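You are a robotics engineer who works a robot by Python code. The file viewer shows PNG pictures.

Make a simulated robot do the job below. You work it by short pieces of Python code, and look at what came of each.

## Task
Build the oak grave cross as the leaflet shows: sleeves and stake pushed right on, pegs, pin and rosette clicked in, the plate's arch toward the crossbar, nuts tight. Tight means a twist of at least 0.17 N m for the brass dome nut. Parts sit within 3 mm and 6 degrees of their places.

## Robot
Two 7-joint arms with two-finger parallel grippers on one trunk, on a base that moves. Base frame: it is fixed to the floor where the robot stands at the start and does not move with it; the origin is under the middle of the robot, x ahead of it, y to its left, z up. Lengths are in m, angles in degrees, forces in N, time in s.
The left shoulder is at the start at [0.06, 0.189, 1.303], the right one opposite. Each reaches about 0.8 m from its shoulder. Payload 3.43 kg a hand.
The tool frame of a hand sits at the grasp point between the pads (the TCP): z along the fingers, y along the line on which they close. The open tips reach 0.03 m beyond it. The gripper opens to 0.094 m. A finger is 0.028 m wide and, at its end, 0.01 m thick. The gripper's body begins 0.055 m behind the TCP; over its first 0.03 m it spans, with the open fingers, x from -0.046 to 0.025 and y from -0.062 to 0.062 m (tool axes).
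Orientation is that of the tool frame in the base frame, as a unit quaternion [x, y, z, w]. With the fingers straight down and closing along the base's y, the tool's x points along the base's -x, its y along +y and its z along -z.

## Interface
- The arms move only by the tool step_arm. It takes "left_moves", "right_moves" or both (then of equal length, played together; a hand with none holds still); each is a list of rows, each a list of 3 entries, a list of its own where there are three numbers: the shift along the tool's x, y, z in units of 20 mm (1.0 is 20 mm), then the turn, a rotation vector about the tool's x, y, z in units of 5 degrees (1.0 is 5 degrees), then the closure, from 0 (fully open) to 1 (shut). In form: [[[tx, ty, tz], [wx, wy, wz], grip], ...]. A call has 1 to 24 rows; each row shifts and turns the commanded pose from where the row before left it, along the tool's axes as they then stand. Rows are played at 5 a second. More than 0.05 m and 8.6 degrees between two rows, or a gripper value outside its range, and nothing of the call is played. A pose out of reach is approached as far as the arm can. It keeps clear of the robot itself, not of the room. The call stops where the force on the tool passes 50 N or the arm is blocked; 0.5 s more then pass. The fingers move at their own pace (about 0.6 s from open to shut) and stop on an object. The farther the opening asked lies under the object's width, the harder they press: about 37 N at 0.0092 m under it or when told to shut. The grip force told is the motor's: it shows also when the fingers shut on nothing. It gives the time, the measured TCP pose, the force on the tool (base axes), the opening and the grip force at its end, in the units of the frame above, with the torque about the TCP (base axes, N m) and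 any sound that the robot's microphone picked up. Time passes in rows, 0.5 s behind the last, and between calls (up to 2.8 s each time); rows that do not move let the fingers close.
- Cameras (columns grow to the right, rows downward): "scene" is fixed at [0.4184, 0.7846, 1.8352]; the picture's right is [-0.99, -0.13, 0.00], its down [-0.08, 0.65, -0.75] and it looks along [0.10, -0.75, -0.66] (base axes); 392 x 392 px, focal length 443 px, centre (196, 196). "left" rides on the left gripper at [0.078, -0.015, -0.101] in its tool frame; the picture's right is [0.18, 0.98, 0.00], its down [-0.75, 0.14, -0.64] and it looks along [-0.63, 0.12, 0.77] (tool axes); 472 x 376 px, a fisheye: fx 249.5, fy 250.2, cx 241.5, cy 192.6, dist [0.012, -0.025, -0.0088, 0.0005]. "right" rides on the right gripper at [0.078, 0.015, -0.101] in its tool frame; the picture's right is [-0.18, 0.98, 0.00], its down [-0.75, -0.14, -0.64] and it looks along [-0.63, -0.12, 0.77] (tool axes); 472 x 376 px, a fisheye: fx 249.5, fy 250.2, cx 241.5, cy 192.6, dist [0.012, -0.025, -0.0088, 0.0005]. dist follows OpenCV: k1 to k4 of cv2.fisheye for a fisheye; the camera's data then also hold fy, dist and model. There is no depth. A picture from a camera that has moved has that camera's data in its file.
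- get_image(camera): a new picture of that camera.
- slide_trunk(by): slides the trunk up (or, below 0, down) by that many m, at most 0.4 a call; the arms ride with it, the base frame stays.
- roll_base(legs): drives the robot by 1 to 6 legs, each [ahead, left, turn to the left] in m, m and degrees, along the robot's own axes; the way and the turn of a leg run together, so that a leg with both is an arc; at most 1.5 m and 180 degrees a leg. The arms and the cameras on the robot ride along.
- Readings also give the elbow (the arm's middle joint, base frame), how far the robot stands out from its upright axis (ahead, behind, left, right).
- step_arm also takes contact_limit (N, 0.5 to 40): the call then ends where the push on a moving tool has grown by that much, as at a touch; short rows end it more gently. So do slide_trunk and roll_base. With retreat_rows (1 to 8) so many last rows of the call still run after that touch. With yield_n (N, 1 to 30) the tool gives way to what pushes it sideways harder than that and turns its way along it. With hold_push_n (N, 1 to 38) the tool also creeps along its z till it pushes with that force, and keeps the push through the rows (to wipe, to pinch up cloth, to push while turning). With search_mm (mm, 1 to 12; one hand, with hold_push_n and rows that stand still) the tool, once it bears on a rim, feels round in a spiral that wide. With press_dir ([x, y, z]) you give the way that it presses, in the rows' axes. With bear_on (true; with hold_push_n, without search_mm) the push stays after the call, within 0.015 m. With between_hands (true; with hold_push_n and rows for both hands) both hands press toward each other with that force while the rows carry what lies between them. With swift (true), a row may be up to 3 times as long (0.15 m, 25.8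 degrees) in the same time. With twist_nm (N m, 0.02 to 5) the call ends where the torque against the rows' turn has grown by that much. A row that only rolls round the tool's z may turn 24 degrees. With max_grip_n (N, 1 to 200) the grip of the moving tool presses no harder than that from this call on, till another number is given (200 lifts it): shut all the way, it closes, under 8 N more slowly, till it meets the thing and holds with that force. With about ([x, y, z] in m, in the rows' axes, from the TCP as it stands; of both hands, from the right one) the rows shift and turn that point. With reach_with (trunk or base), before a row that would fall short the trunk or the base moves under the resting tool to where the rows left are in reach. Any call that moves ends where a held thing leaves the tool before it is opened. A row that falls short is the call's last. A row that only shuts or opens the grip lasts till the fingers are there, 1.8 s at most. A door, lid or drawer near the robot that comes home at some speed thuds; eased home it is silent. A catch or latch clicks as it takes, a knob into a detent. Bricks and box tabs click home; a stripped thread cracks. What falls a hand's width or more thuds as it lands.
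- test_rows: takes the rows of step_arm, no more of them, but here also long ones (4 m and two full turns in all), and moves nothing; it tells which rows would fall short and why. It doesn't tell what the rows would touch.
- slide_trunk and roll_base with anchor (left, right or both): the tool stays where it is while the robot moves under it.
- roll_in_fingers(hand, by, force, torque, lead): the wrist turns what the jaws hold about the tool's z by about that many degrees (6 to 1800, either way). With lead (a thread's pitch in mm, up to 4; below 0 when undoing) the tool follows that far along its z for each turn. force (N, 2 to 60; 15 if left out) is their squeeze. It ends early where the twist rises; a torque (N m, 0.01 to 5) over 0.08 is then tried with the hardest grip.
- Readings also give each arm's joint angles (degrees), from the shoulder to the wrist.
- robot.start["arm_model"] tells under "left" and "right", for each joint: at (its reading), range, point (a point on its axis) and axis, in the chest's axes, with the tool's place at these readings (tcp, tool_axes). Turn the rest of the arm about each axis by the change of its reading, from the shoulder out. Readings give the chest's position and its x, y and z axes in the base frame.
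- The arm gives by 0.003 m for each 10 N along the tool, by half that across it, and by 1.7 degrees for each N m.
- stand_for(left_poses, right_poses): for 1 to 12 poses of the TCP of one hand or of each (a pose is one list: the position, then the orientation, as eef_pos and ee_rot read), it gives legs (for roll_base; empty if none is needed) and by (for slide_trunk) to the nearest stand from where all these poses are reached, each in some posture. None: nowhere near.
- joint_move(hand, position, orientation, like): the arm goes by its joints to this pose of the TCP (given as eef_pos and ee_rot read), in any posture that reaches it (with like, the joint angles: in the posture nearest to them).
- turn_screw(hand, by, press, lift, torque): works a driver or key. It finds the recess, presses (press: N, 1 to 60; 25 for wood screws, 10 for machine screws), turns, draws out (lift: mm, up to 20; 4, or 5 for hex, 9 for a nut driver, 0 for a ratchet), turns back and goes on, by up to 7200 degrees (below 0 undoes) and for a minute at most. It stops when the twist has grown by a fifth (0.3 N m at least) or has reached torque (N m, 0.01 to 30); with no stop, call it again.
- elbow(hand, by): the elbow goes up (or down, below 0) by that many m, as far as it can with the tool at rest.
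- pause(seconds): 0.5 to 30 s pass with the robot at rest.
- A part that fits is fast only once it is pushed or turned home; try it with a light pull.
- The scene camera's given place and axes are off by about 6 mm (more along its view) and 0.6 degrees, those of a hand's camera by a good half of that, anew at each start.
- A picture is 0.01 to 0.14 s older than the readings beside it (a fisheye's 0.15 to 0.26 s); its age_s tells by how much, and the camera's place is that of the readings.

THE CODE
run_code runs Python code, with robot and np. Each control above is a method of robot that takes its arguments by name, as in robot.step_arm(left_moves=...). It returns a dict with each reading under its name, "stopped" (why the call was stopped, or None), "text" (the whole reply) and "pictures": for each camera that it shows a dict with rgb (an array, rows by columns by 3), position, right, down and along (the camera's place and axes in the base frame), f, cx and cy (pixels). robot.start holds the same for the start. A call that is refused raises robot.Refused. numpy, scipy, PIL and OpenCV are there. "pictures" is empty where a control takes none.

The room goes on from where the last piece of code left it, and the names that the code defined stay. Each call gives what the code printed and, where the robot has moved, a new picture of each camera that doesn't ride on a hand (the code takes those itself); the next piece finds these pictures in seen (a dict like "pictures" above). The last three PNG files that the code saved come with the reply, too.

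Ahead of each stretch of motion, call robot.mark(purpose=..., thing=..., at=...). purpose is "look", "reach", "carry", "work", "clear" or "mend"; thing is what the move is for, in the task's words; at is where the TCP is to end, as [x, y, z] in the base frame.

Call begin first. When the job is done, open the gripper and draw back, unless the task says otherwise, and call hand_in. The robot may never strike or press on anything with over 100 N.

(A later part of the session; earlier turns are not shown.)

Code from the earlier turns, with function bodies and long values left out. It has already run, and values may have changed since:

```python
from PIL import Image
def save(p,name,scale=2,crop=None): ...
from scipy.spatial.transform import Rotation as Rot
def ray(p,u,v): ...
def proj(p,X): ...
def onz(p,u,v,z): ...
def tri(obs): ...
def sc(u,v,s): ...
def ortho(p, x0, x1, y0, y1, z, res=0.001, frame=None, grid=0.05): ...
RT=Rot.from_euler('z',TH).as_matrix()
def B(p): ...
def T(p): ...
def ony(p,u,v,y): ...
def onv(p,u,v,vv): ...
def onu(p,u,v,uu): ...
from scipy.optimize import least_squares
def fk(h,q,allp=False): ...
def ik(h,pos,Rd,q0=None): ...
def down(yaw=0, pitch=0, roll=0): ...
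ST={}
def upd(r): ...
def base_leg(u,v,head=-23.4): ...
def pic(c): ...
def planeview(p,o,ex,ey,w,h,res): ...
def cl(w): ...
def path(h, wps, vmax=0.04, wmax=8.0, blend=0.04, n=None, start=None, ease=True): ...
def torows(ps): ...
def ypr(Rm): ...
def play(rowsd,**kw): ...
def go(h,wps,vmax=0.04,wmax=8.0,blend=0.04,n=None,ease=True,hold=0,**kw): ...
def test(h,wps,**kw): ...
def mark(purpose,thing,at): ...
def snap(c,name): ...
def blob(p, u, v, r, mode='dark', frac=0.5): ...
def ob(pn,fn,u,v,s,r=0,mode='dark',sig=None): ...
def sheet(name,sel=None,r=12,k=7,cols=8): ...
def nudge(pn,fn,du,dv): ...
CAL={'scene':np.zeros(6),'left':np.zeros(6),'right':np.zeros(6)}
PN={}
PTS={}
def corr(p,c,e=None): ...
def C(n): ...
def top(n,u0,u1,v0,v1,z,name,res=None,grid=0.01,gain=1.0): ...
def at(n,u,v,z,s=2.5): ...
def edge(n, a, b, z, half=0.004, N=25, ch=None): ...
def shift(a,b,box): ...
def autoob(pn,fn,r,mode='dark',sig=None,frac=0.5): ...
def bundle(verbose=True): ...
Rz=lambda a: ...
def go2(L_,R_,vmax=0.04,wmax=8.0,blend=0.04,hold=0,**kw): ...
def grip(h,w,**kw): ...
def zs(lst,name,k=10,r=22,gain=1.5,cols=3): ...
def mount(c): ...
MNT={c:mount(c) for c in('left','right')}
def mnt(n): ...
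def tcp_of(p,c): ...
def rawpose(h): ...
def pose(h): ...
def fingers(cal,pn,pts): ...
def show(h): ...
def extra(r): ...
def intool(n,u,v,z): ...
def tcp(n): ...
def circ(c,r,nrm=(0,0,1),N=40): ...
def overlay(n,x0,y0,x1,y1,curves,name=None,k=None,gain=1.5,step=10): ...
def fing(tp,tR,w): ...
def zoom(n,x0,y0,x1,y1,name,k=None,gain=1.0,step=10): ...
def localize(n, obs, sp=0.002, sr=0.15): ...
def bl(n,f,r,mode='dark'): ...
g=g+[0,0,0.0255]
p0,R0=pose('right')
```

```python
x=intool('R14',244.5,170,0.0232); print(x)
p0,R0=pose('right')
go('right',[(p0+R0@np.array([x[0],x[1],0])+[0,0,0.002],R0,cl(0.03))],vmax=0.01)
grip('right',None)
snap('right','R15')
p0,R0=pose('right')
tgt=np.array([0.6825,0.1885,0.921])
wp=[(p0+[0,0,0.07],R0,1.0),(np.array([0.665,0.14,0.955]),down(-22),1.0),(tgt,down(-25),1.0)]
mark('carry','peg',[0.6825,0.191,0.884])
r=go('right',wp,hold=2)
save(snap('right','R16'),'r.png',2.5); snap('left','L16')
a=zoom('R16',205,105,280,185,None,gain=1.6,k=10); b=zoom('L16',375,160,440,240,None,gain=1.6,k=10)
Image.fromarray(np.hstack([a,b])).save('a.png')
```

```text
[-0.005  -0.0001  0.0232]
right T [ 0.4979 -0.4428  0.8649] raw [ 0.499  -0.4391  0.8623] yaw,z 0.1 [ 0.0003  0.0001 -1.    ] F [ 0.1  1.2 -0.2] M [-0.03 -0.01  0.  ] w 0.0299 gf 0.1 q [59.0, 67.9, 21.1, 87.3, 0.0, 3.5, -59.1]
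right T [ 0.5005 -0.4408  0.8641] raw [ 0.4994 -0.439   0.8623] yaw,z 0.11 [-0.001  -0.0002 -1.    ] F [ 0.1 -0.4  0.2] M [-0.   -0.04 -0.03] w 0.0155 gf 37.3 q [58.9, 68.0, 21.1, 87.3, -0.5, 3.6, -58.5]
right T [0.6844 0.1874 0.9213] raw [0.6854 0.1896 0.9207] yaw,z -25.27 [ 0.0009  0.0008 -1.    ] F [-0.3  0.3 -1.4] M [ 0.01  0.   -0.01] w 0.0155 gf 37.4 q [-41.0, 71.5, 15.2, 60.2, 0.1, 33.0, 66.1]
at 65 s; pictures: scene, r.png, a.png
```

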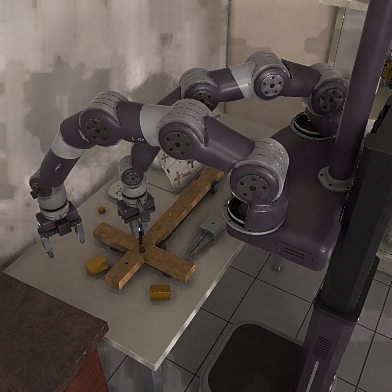

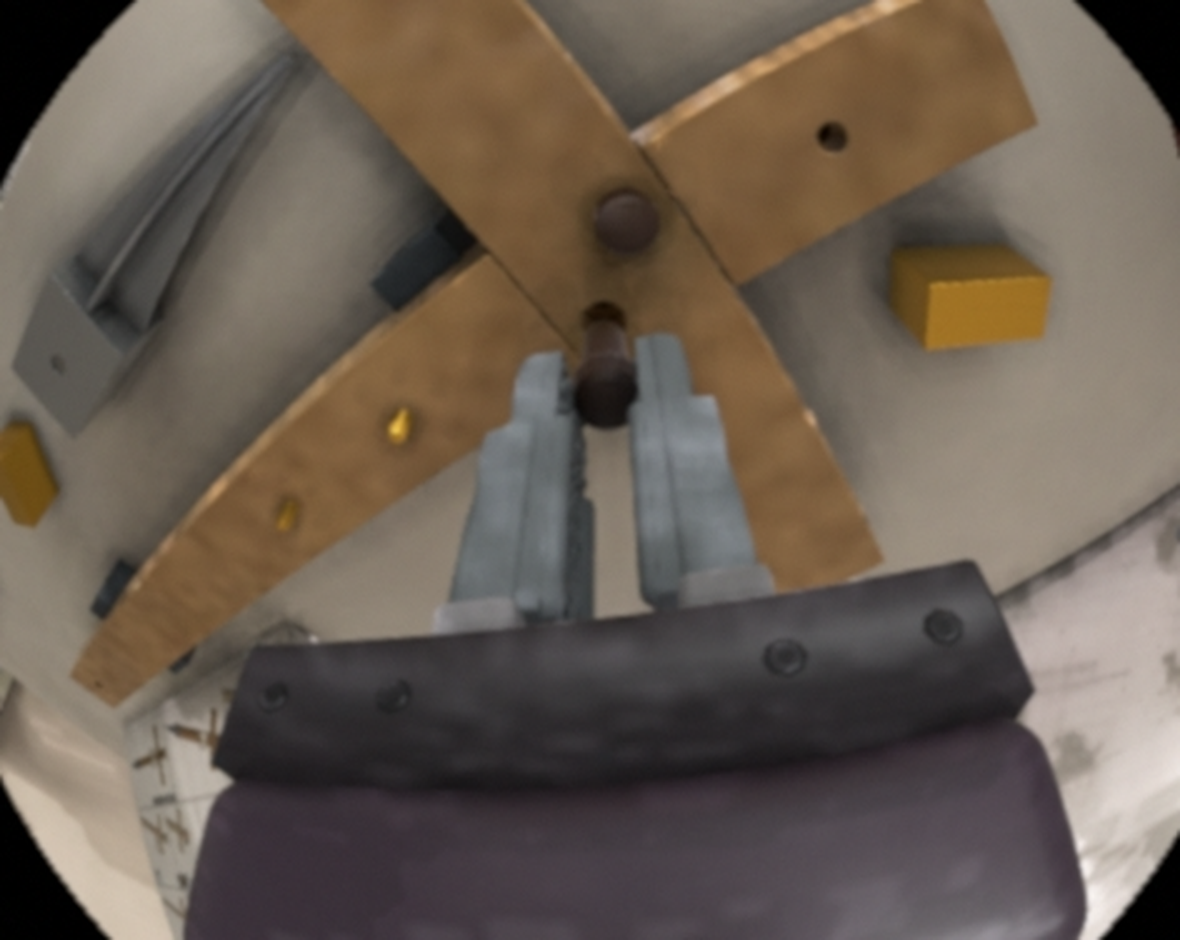

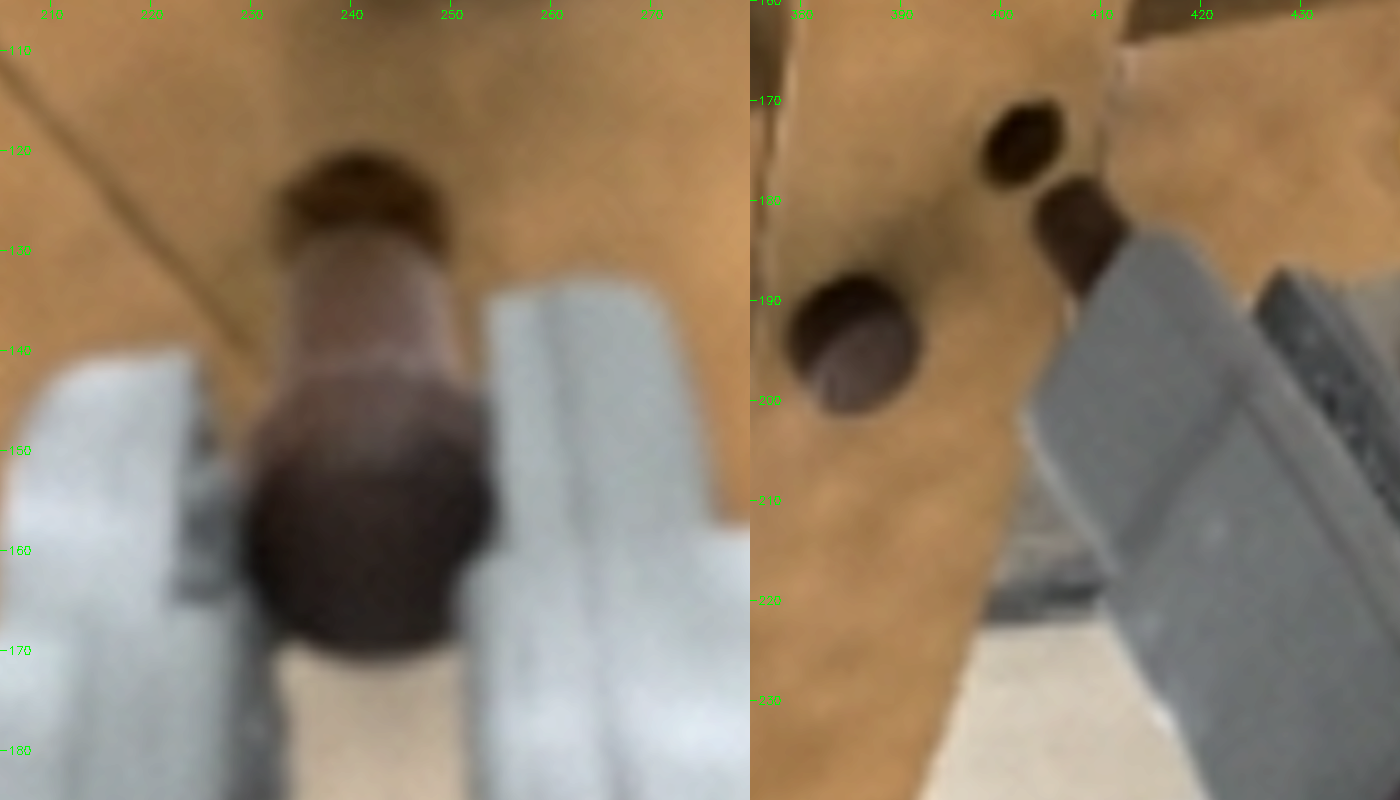

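```python
PN['R16']=PN['R4'].copy()
localize('R16',[bl('R16','ros',10),bl('R16','stk',5),('he2',*sc(1037,124,2.5),0.8),('cB',241,127.5,0.6)])
localize('L16',[bl('L16','cB',6),('sl1',332.3,117.7,1.0)])
X,res=tri([(C('R16'),241.6,135.2),(C('L16'),407.8,181.8)]); X=T(X); tp,tR=tcp('R16')
print(X,res,'tool',tR.T@(X-tp),'tcp',tp,'offset',PTS['cB']-X)
print(intool('R16',242,159.7,0.0235))
```

```text
R16 corr [-0.9  4.3 -0. ] [ 0.17 -0.06 -0.12] res [[0.1, 0.0], [0.1, -0.2], [0.5, -0.5], [-0.4, 0.3]]
L16 corr [ 0.1 -0.7 -1.1] [ 0.01 -0.02 -0.03] res [[-0.1, -0.0], [1.1, -0.3]]
[0.6823 0.1914 0.8657] [[-0.6, 1.0], [-0.6, 0.1]] tool [ 0.001  -0.001   0.0556] tcp [0.6835 0.1917 0.9213] offset [ 0.0002 -0.0004 -0.0145]
[ 0.0022 -0.0002  0.0235]
at 65 s; pictures: none, as the robot has not moved
```

```python
p0,R0=pose('right')
d=np.array([0.0002,-0.0004,0])
mark('work','peg',p0+d+[0,0,-0.038])
r=go('right',[(p0+d+[0,0,-0.008],R0,1.0),(p0+d+[0,0,-0.050],R0,1.0)],vmax=0.004,blend=0.001,ease=False,contact_limit=26)
snap('right','R17'); snap('left','L17')
a=zoom('R17',205,105,280,185,None,gain=1.6,k=10); b=zoom('L17',375,160,440,240,None,gain=1.6,k=10)
Image.fromarray(np.hstack([a,b])).save('a.png')
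```

```text
>> None | heard: snap
right T [0.684  0.1875 0.8832] raw [0.6861 0.1901 0.882 ] yaw,z -25.34 [ 0.0014 -0.0021 -1.    ] F [-3.3 -3.4 25.3] M [-0.22  0.16 -0.03] w 0.0155 gf 37.2 q [-40.9, 80.1, 13.3, 53.0, -0.2, 33.7, 66.2]
at 68 s; pictures: scene, a.png
```

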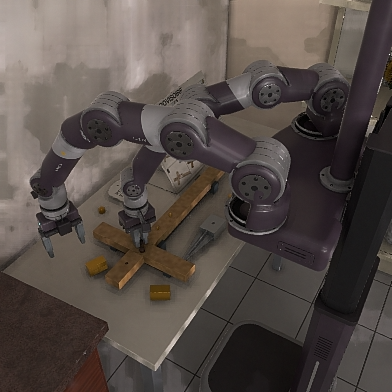

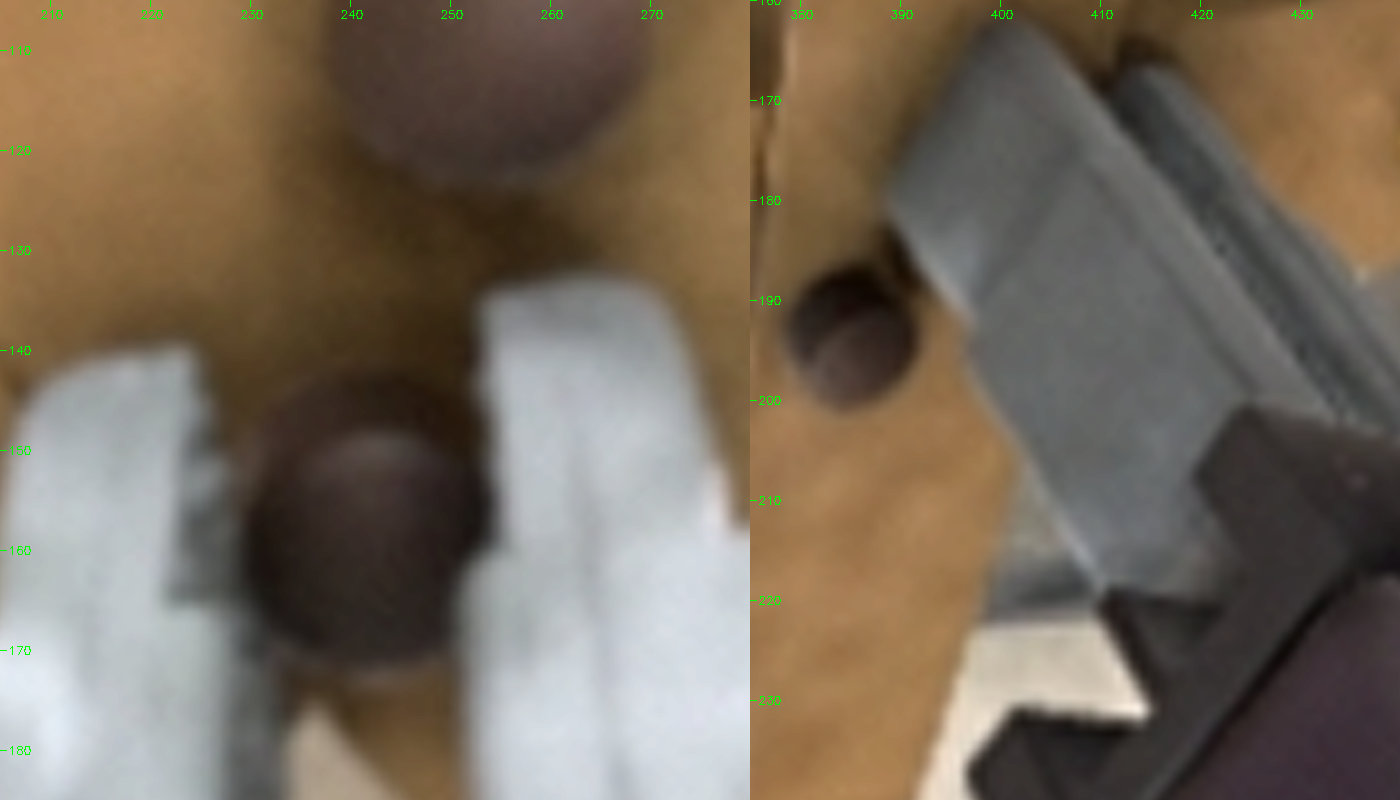

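```python
p0,R0=pose('right')
mark('work','peg',p0+[0,0,0.004])
r=go('right',[(p0+[0,0,0.0165],R0,1.0)],vmax=0.005,ease=False,hold=2)
print(ST.get('right_mean force'))
snap('right','R18')
for a,b in (('R17','R18'),):
    print(a,b,'sleeve',np.round(shift(a,b,(360,110,440,170))[0],2),'peg1',np.round(shift(a,b,(228,85,280,130))[0],2))
Image.fromarray(np.hstack([zoom(n,215,85,280,185,None,k=8,gain=1.8) for n in('R17','R18')])).save('a.png')
```

```text
right T [0.6845 0.186  0.8867] raw [0.6836 0.1883 0.8848] yaw,z -25.22 [-0.001   0.0009 -1.    ] F [-0.1 -1.3 -7.2] M [ 0.05 -0.01  0.04] w 0.0154 gf 37.3 q [-40.9, 77.8, 14.5, 55.3, 0.1, 32.2, 65.9]
[-0.27, 0.17, -7.46]
R17 R18 sleeve [ 0.31 -1.63] peg1 [0.03 1.26]
at 69 s; pictures: scene, a.png
```

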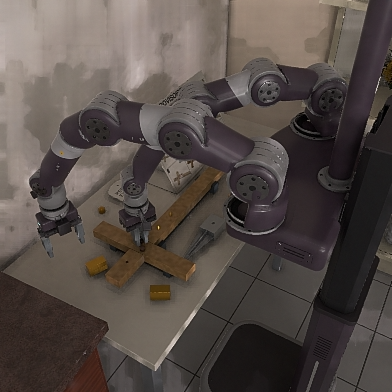

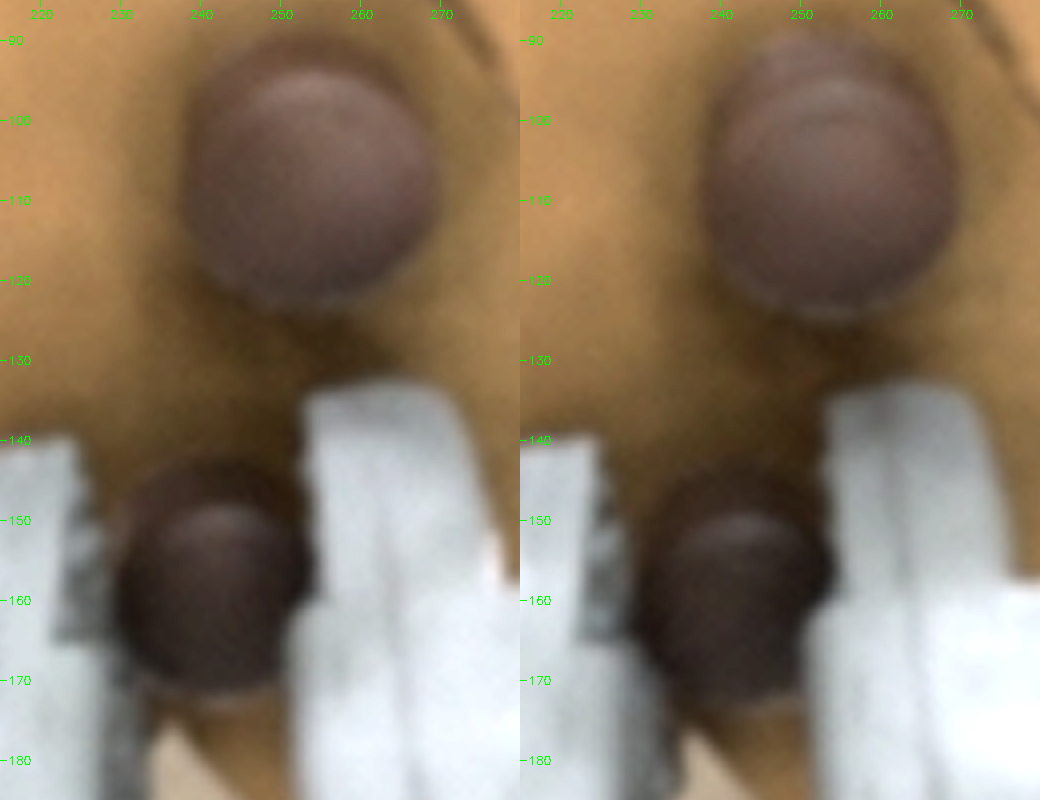

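```python
a=top('R1',0.48,0.60,-0.21,-0.09,0.835,None,res=0.0002); b=top('L0',0.48,0.60,-0.21,-0.09,0.835,None,res=0.0002)
c=top('L1',0.49,0.61,0.23,0.35,0.835,None,res=0.0002); d=top('L16',0.70,0.82,0.25,0.37,0.835,None,res=0.0002)
Image.fromarray(np.vstack([np.hstack([a[:600,:600],b[:600,:600]]),np.hstack([c[:600,:600],d[:600,:600]])])).save('a.png')
```

```text
at 69 s; pictures: a.png
```

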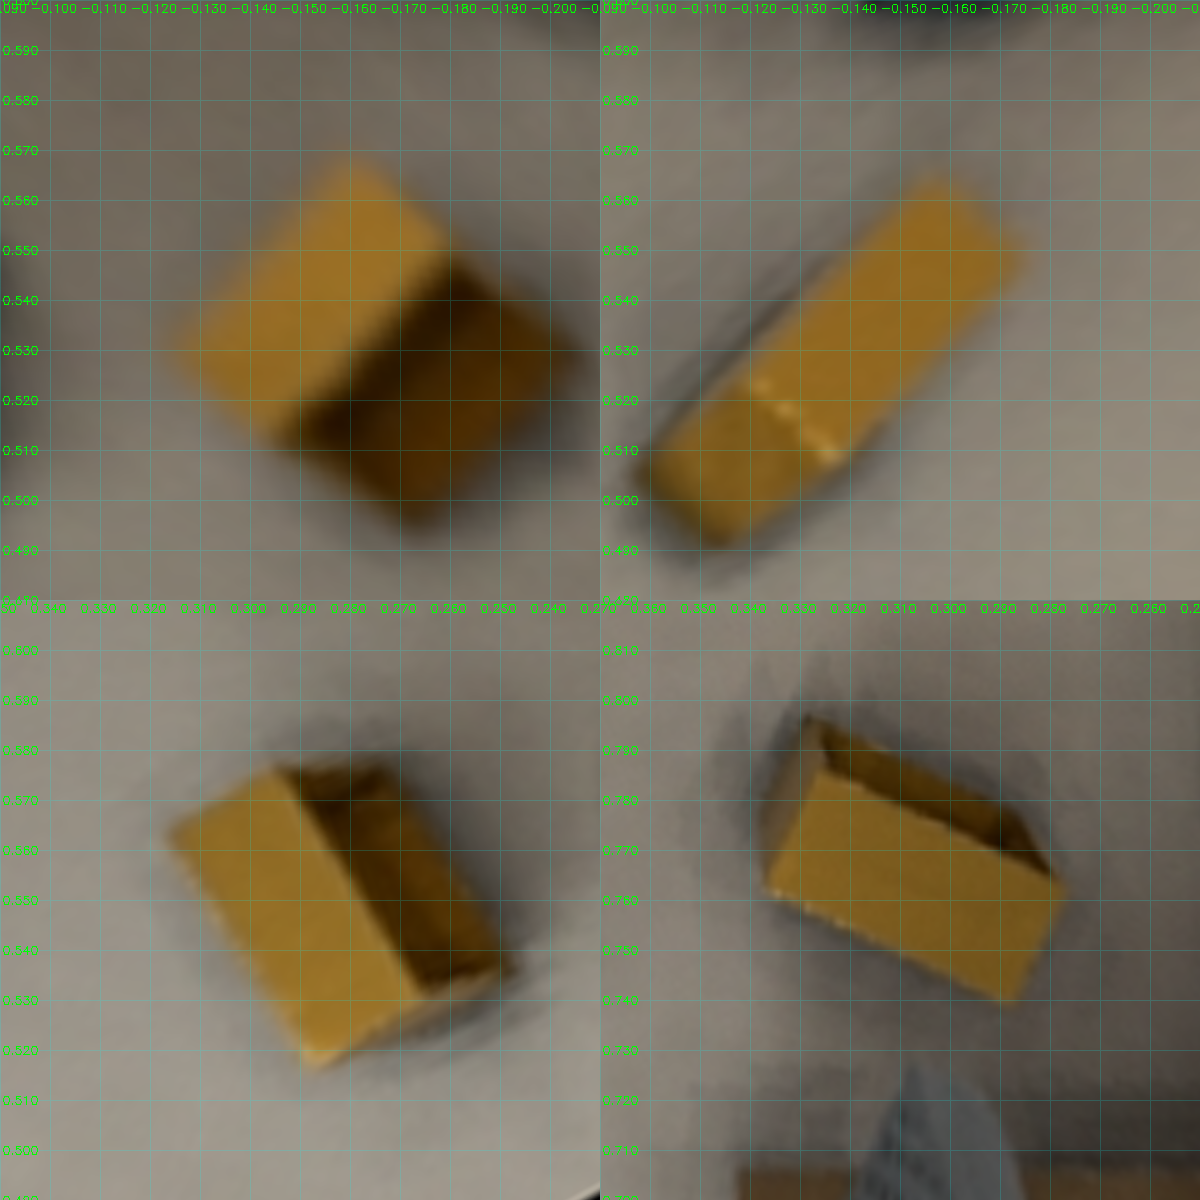

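```python
def P7(p,Rm): return B(p).tolist()+Rot.from_matrix(RT@Rm).as_quat().tolist()
def sf(L_=None,R_=None):
    kw={}
    if L_: kw['left_poses']=[P7(*x) for x in L_]
    if R_: kw['right_poses']=[P7(*x) for x in R_]
    r=robot.stand_for(**kw); print(r['text'])
far=[([0.865,0.202,0.855],down(0)),([0.865,0.202,0.91],down(0))]
near=[([0.478,0.205,0.855],down(180)),([0.478,0.205,0.91],down(180))]
head=[([0.672,0.366,0.855],down(90))]
sf(far); sf(None,near); sf(near); sf(head); sf(far+head,near)
sf(None,[([0.544,-0.01,0.84],down(90)),([0.67,-0.37,0.86],down(-90)),([0.672,0.276,0.89],down(0)),([0.497,-0.557,0.85],down(0))])
test('left',[([0.80,0.30,0.92],down(90)),([0.865,0.202,0.91],down(0)),([0.865,0.202,0.855],down(0))])
test('right',[([0.538,-0.149,0.93],down(45)),([0.49,0.15,0.92],down(160)),([0.478,0.205,0.91],down(180)),([0.478,0.205,0.855],down(180))])
```

```text
legs: [[0.15, -0.075, 0.0]]
by: 0.0
legs: []
by: 0.0
legs: []
by: 0.0
legs: []
by: 0.0
legs: [[0.0, 0.15, 0.0], [0.0, 0.0, -15.0]]
by: -0.2
legs: [[0.075, 0.0, 0.0]]
by: -0.1
left hand would fall short: row 21, 22, 23 (row 21: the arm would meet the other arm; short by 0.011 m and 6.0 degrees; the last pose is in reach with the trunk moved by -0.1 m; with reach_with the robot looks for a place from which the rows are in reach)
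right hand would fall short: row 21 (row 21: the arm can't take that pose from this posture; short by 0.005 m and 2.0 degrees; another posture of the arm reaches the last pose; with reach_with the robot looks for a place from which the rows are in reach)
at 69 s; pictures: scene
```

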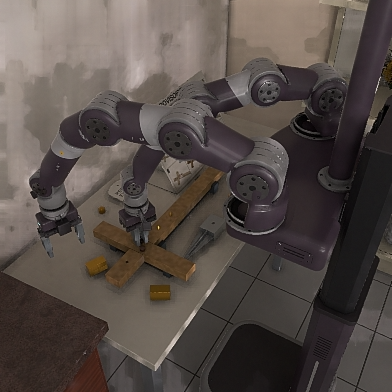

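```python
p0,R0=pose('right')
mark('clear','peg',p0+[0,0,0.05])
rows=torows(path('right',[(p0+[0,0,-0.0035],R0,1.0)],vmax=0.004,ease=False))+[[[0,0,0],[0,0,0],cl(0.023)]]
play({'right':rows})
p0,R0=pose('right')
g=np.array([0.538,-0.150,0.837])
mark('reach','sleeve',g)
r=go('right',[(p0+[0,0,0.05],R0,cl(0.03)),(g+[0.005,0.02,0.095],down(42),cl(0.078)),(g+[0,0,0.05],down(45),cl(0.078))],hold=2)
save(snap('right','R19'),'r.png',2.5); snap('left','L18')
top('R19',0.48,0.60,-0.21,-0.09,0.835,'a.png',res=0.00012,grid=0.005)
zoom('L18',365,160,425,215,'b.png',gain=1.5,k=12)
```

```text
right T [0.6841 0.1869 0.8843] raw [0.6839 0.1888 0.8859] yaw,z -25.36 [-0.0013 -0.0032 -1.    ] F [0.9 0.  0.7] M [0.01 0.03 0.01] w 0.0234 gf 0.0 q [-40.9, 78.5, 14.1, 54.6, 0.0, 32.8, 66.1]
right T [ 0.5391 -0.1504  0.8873] raw [ 0.5393 -0.1491  0.8865] yaw,z 45.0 [ 0.0009  0.0023 -1.    ] F [-0.5 -0.3  0.3] M [ 0.03  0.03 -0.01] w 0.0776 gf 0.1 q [4.6, 46.0, 52.8, 97.3, -1.0, -16.3, -48.7]
at 73 s; pictures: scene, r.png, a.png, b.png
```

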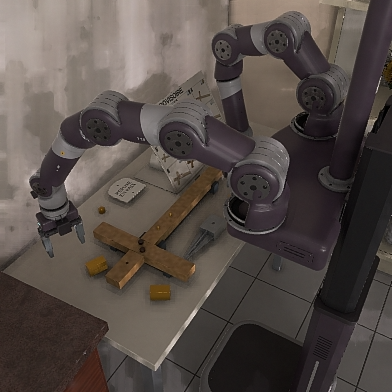

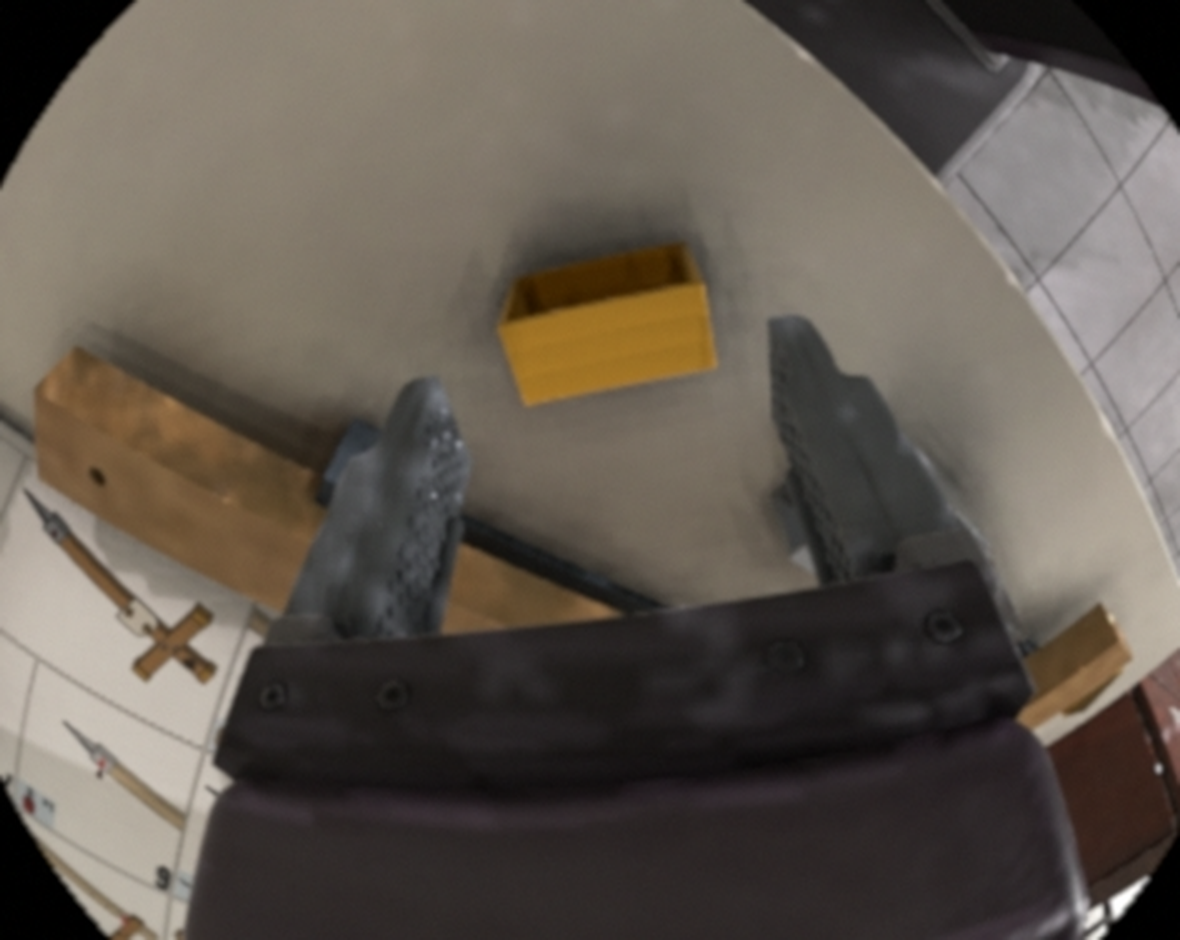

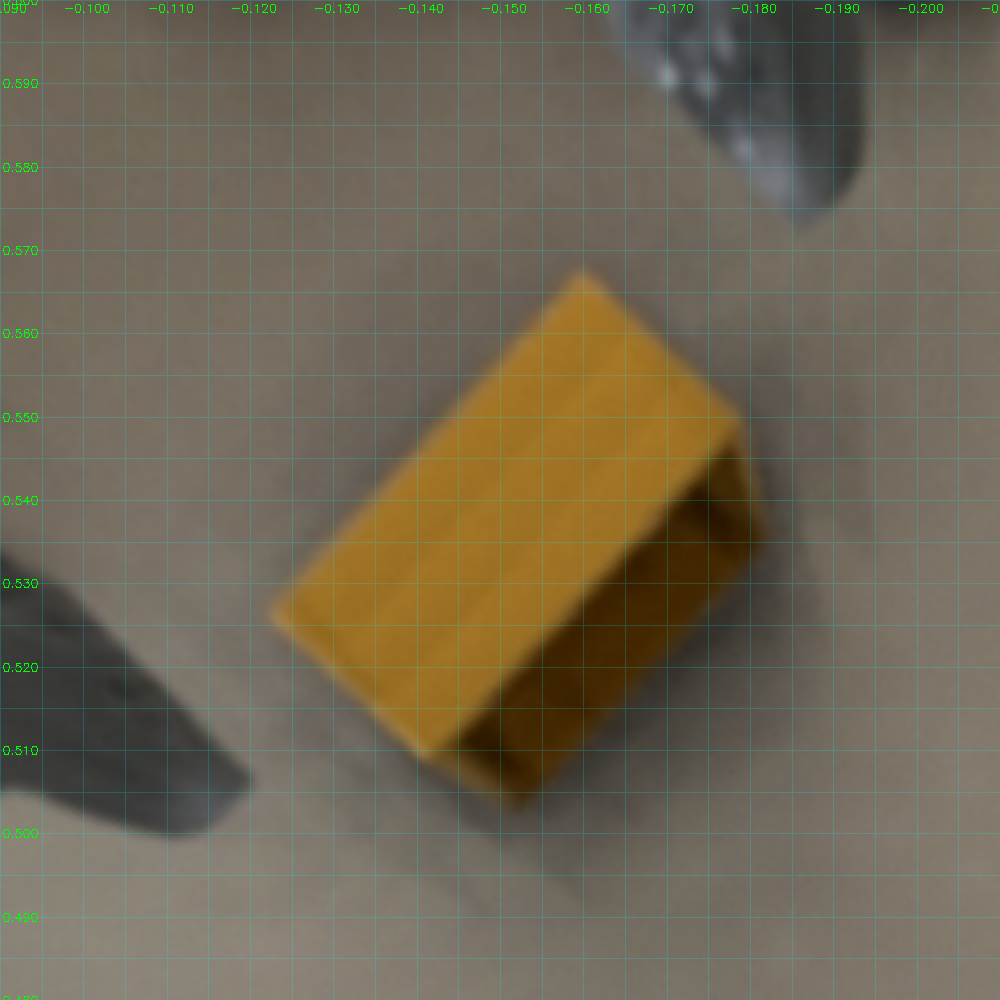

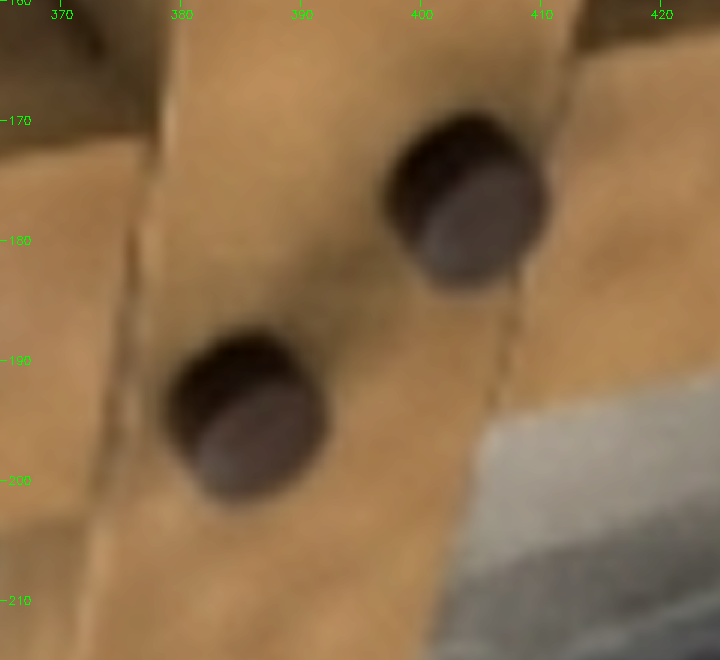

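```python
g=np.array([0.5382,-0.1506,0.836])
mark('reach','sleeve',g)
go('right',[(g,down(47.2),cl(0.072))],vmax=0.02)
grip('right',None)
save(snap('right','R20'),'r.png',2.5)
zoom('R20',165,95,325,215,'a.png',gain=1.5)
```

```text
right T [ 0.5394 -0.1508  0.8356] raw [ 0.5382 -0.1497  0.8343] yaw,z 47.28 [ 0.0047 -0.0007 -1.    ] F [-0.3 -1.6 -0.7] M [-0.    0.01 -0.02] w 0.0729 gf 0.0 q [4.6, 57.1, 52.9, 87.6, -0.2, -17.9, -51.7]
right T [ 0.5375 -0.1494  0.8362] raw [ 0.5379 -0.1494  0.8346] yaw,z 47.15 [-0.0003  0.004  -1.    ] F [0.5 1.1 2.6] M [0.06 0.05 0.04] w 0.0602 gf 36.8 q [4.7, 57.1, 52.8, 87.6, -0.5, -17.6, -51.4]
at 75 s; pictures: scene, r.png, a.png
```

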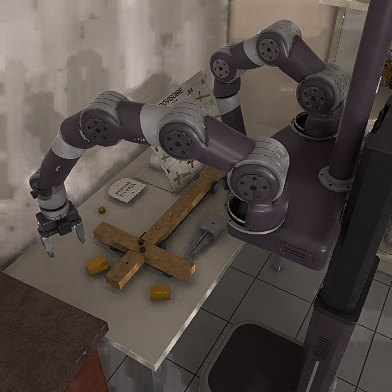

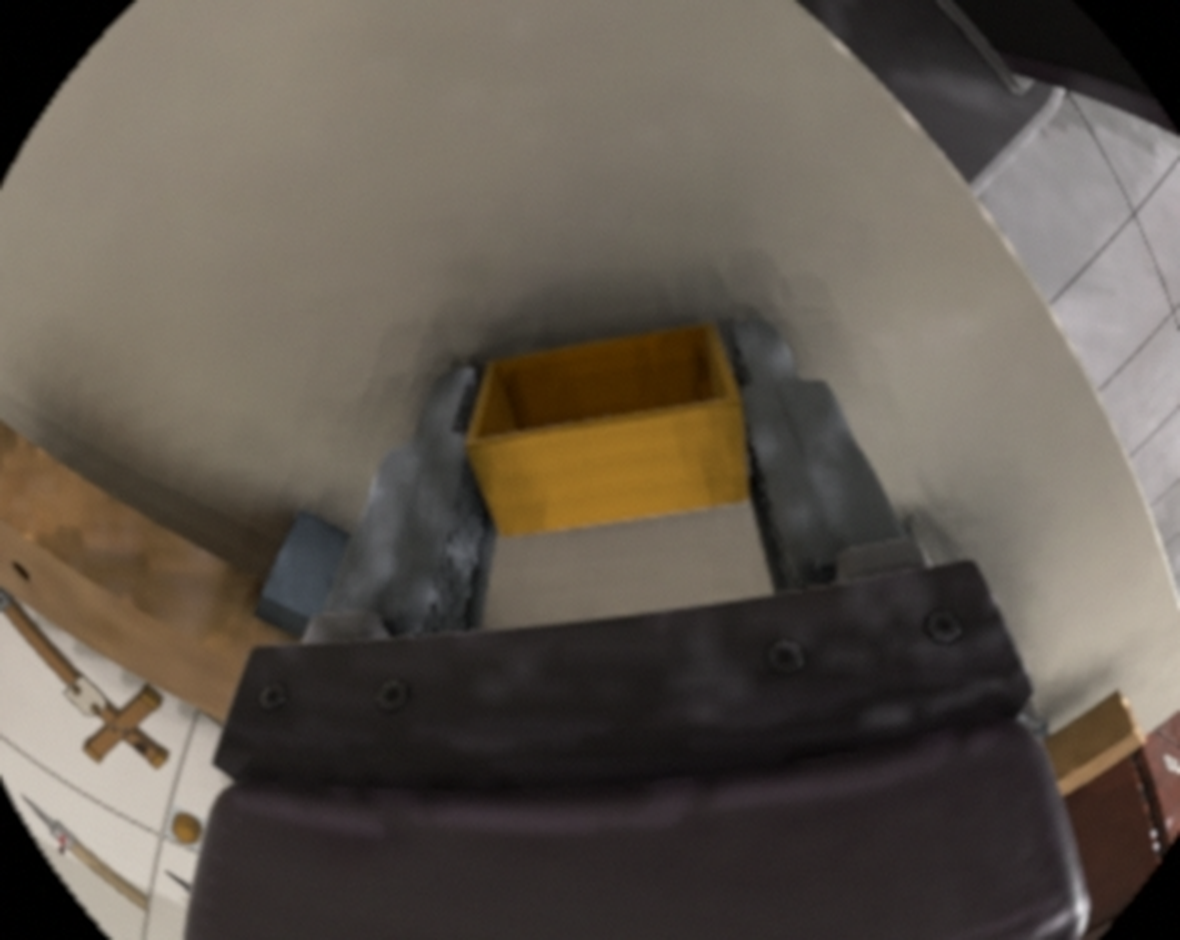

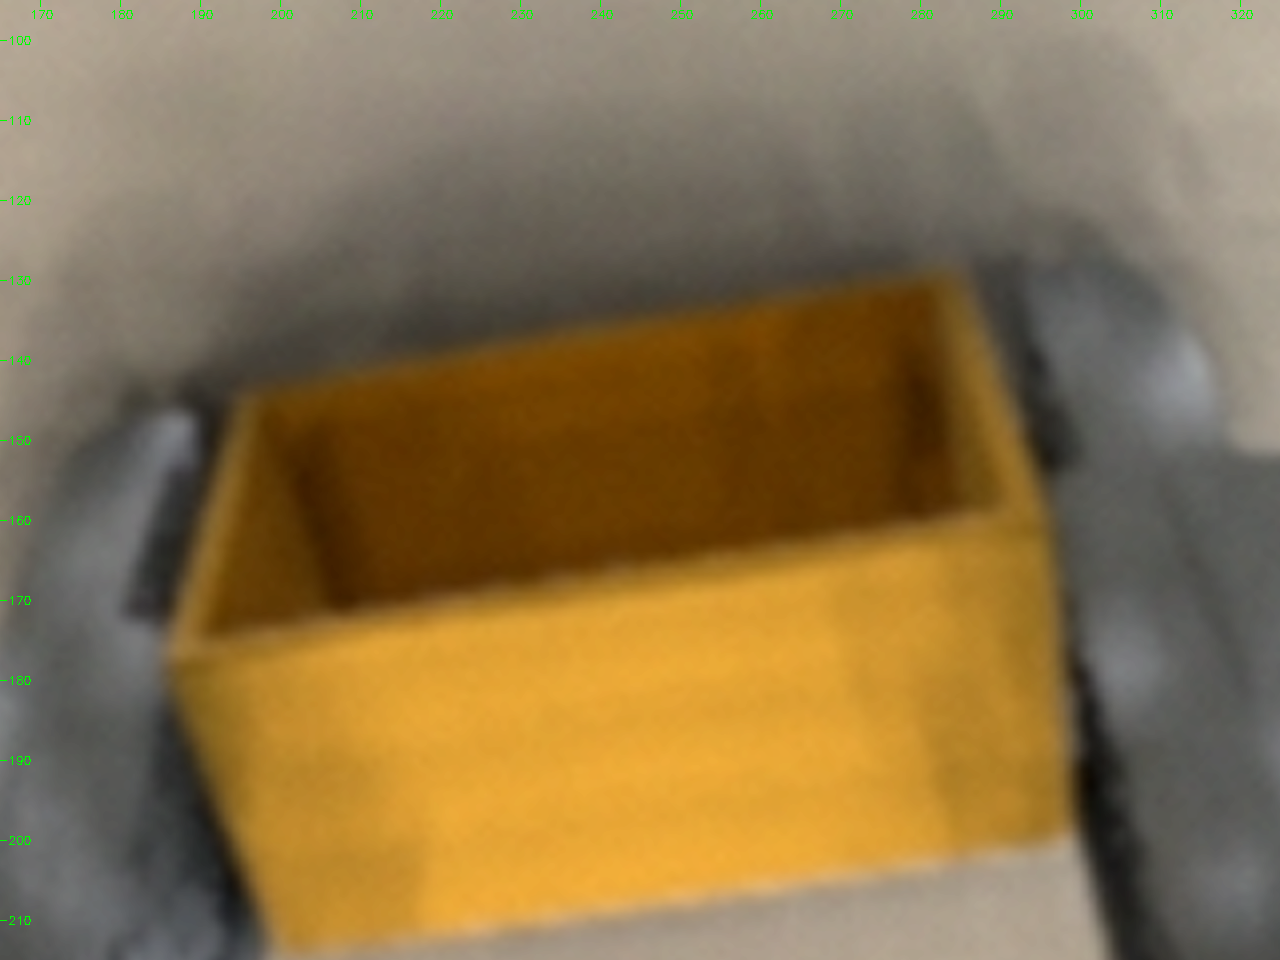

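```python
def ontool(c,u,v,ax,val):
    q=corr(MNT[c],CAL[c]); d=ray(q,u,v); o=q['position']; return o+d*(val-o[ax])/d[ax]
print('step',ontool('right',181,172.5,0,0.0137),ontool('right',186,172.8,0,0.0137),ontool('right',299.5,153,0,0.0137),ontool('right',271.5,158,0,0.0137),ontool('right',267.5,159,0,0.0137))
def fit_sleeve(c,uv,dims=None):
    # uv: mouth top -y, mouth top +y, back top +y, back top -y, mouth bottom -y, mouth bottom +y
    q=corr(MNT[c],CAL[c])
    def pts(x):
        W,H,D=dims if dims else (0.0555,x[6],x[7])
        l=np.array([[D/2,-W/2,-H/2],[D/2,W/2,-H/2],[-D/2,W/2,-H/2],[-D/2,-W/2,-H/2],[D/2,-W/2,H/2],[D/2,W/2,H/2]])
        return Rot.from_rotvec(x[3:6]).apply(l)+x[:3]
    s=least_squares(lambda x:np.r_[(proj(q,pts(x))-uv).ravel()/0.5,x[3:6]/np.radians([0.4,1.5,0.4]),(x[6:]-[0.0355,0.0265])/0.002],[0,0,0.018,0,0,0,0.0355,0.0265],x_scale=0.001)
    print('centre',s.x[:3],'rot',np.degrees(s.x[3:6]),'H,D',s.x[6:],'res',np.round(s.fun[:12]*0.5,1)); return s.x
x=fit_sleeve('right',np.array([[185.3,177.3],[296.8,160.3],[299.7,199.7],[199,214.3],[194.5,143.8],[286,128.2]]))
```

```text
step [ 0.0137 -0.0298  0.0032] [ 0.0137 -0.0268  0.0021] [0.0137 0.0302 0.0036] [0.0137 0.0163 0.0028] [0.0137 0.0143 0.0025]
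centre [-0.0002  0.0004  0.0167] rot [ 0.1509 -0.242   0.0921] H,D [0.0347 0.0256] res [-0.6  0.4  0.3 -0.3 -0.4  0.2  0.4 -0.3  0.4 -0.1 -0.   0.1]
at 75 s; pictures: none, as the robot has not moved
```

```python
p0,R0=pose('right')
mark('mend','sleeve',p0+[0,0,0.007])
rows=[[[0,0,0],[0,0,0],cl(0.066)]]+[[r_[0],r_[1],cl(0.066)] for r_ in torows(path('right',[(p0+[0,0,0.007],R0,None)],vmax=0.01))]+[[[0,0,0],[0,0,0],cl(0.066)],[[0,0,0],[0,0,0],1.0]]
play({'right':rows})
snap('right','R21'); zoom('R21',165,95,325,215,'a.png',gain=1.5)
wp=[(p0+[0,0,0.085],R0,1.0),(np.array([0.50,0.12,0.925]),down(150),1.0),(np.array([0.476,0.205,0.915]),down(179.6),1.0),(np.array([0.476,0.205,0.86]),down(179.6),1.0)]
test('right',wp)
```

```text
right T [ 0.5398 -0.1503  0.8424] raw [ 0.5385 -0.1486  0.8418] yaw,z 47.32 [-0.0031  0.0022 -1.    ] F [ 0.1  0.  -0.7] M [ 0.03  0.01 -0.05] w 0.0552 gf 36.7 q [4.6, 55.7, 52.7, 88.7, -0.3, -17.0, -51.6]
every row is in reach
at 78 s; pictures: scene, a.png
```

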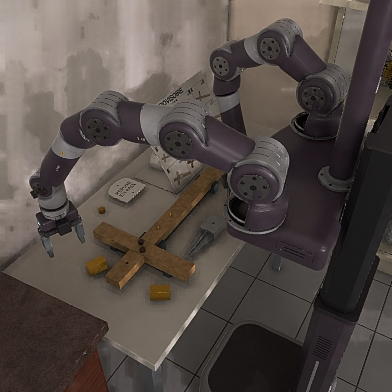

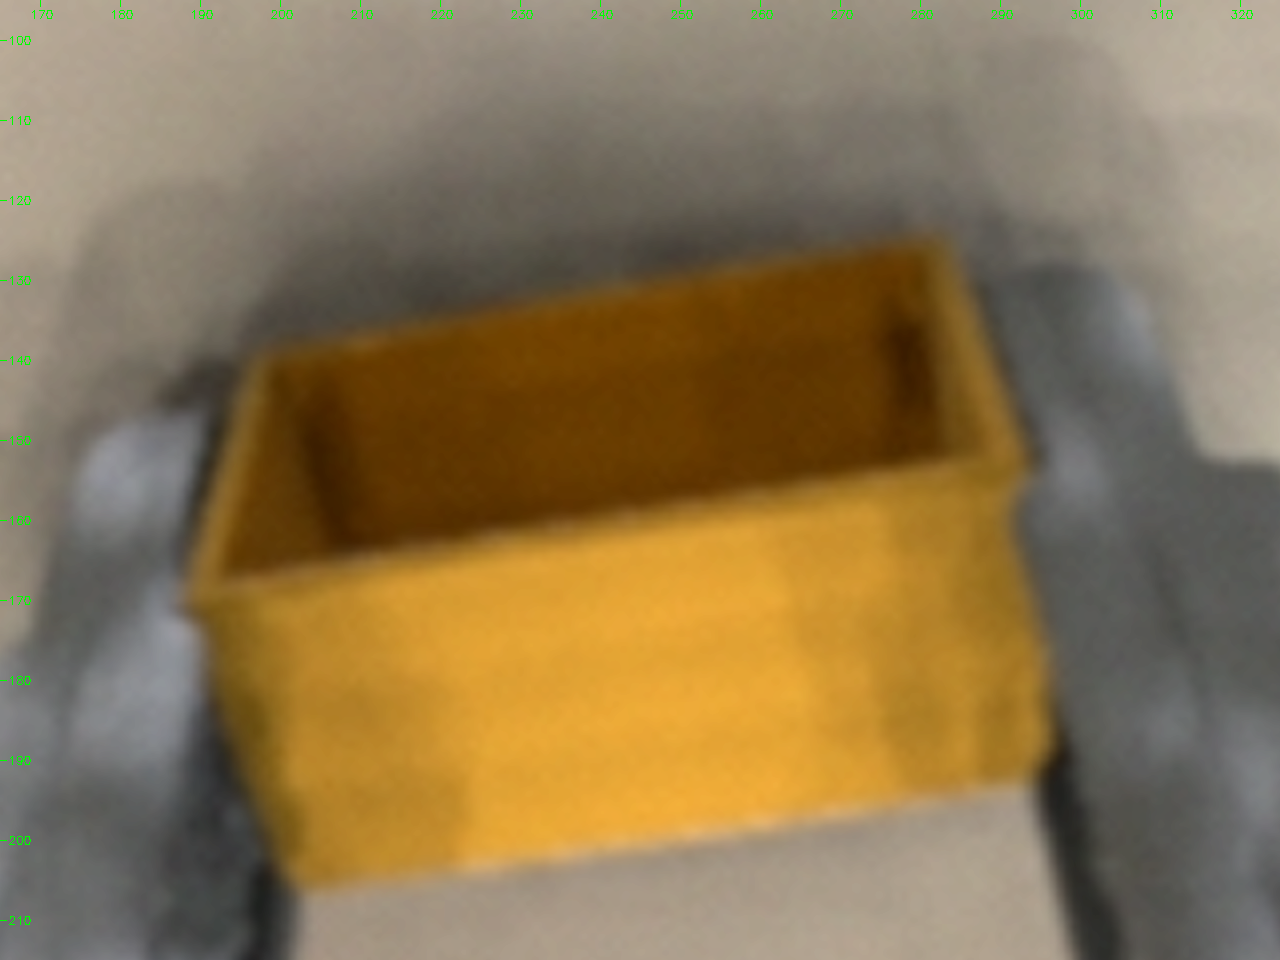

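```python
xs=fit_sleeve('right',np.array([[187.8,170.0],[294,153.2],[297,191.7],[201.3,206.5],[196.8,139],[283.3,124.0]]))
p0,R0=pose('right')
tgt=np.array([0.4765,0.2035,0.8364+xs[2]])
wp=[(p0+[0,0,0.075],R0,1.0),(np.array([0.50,0.12,0.925]),down(150),1.0),(tgt+[0,0,0.05],down(179.6),1.0),(tgt,down(179.6),1.0)]
mark('carry','sleeve',tgt)
r=go('right',wp,blend=0.03,hold=2)
save(snap('right','R22'),'r.png',2.5)
zoom('R22',165,60,325,215,'a.png',gain=1.3)
```

```text
centre [-0.0013  0.0002  0.0248] rot [ 0.306  -0.4825 -0.0303] H,D [0.0353 0.0258] res [-0.2  0.4  0.  -0.3 -0.3  0.4  0.1 -0.4  0.2 -0.   0.3 -0.1]
right T [0.4737 0.2038 0.8584] raw [0.4752 0.206  0.8589] yaw,z 179.88 [ 0.0029 -0.0029 -1.    ] F [-0.2  0.7 -0.7] M [ 0.04 -0.02 -0.03] w 0.0552 gf 36.6 q [-64.7, 64.1, 32.3, 74.9, -1.7, 8.6, -113.5]
at 83 s; pictures: scene, r.png, a.png
```

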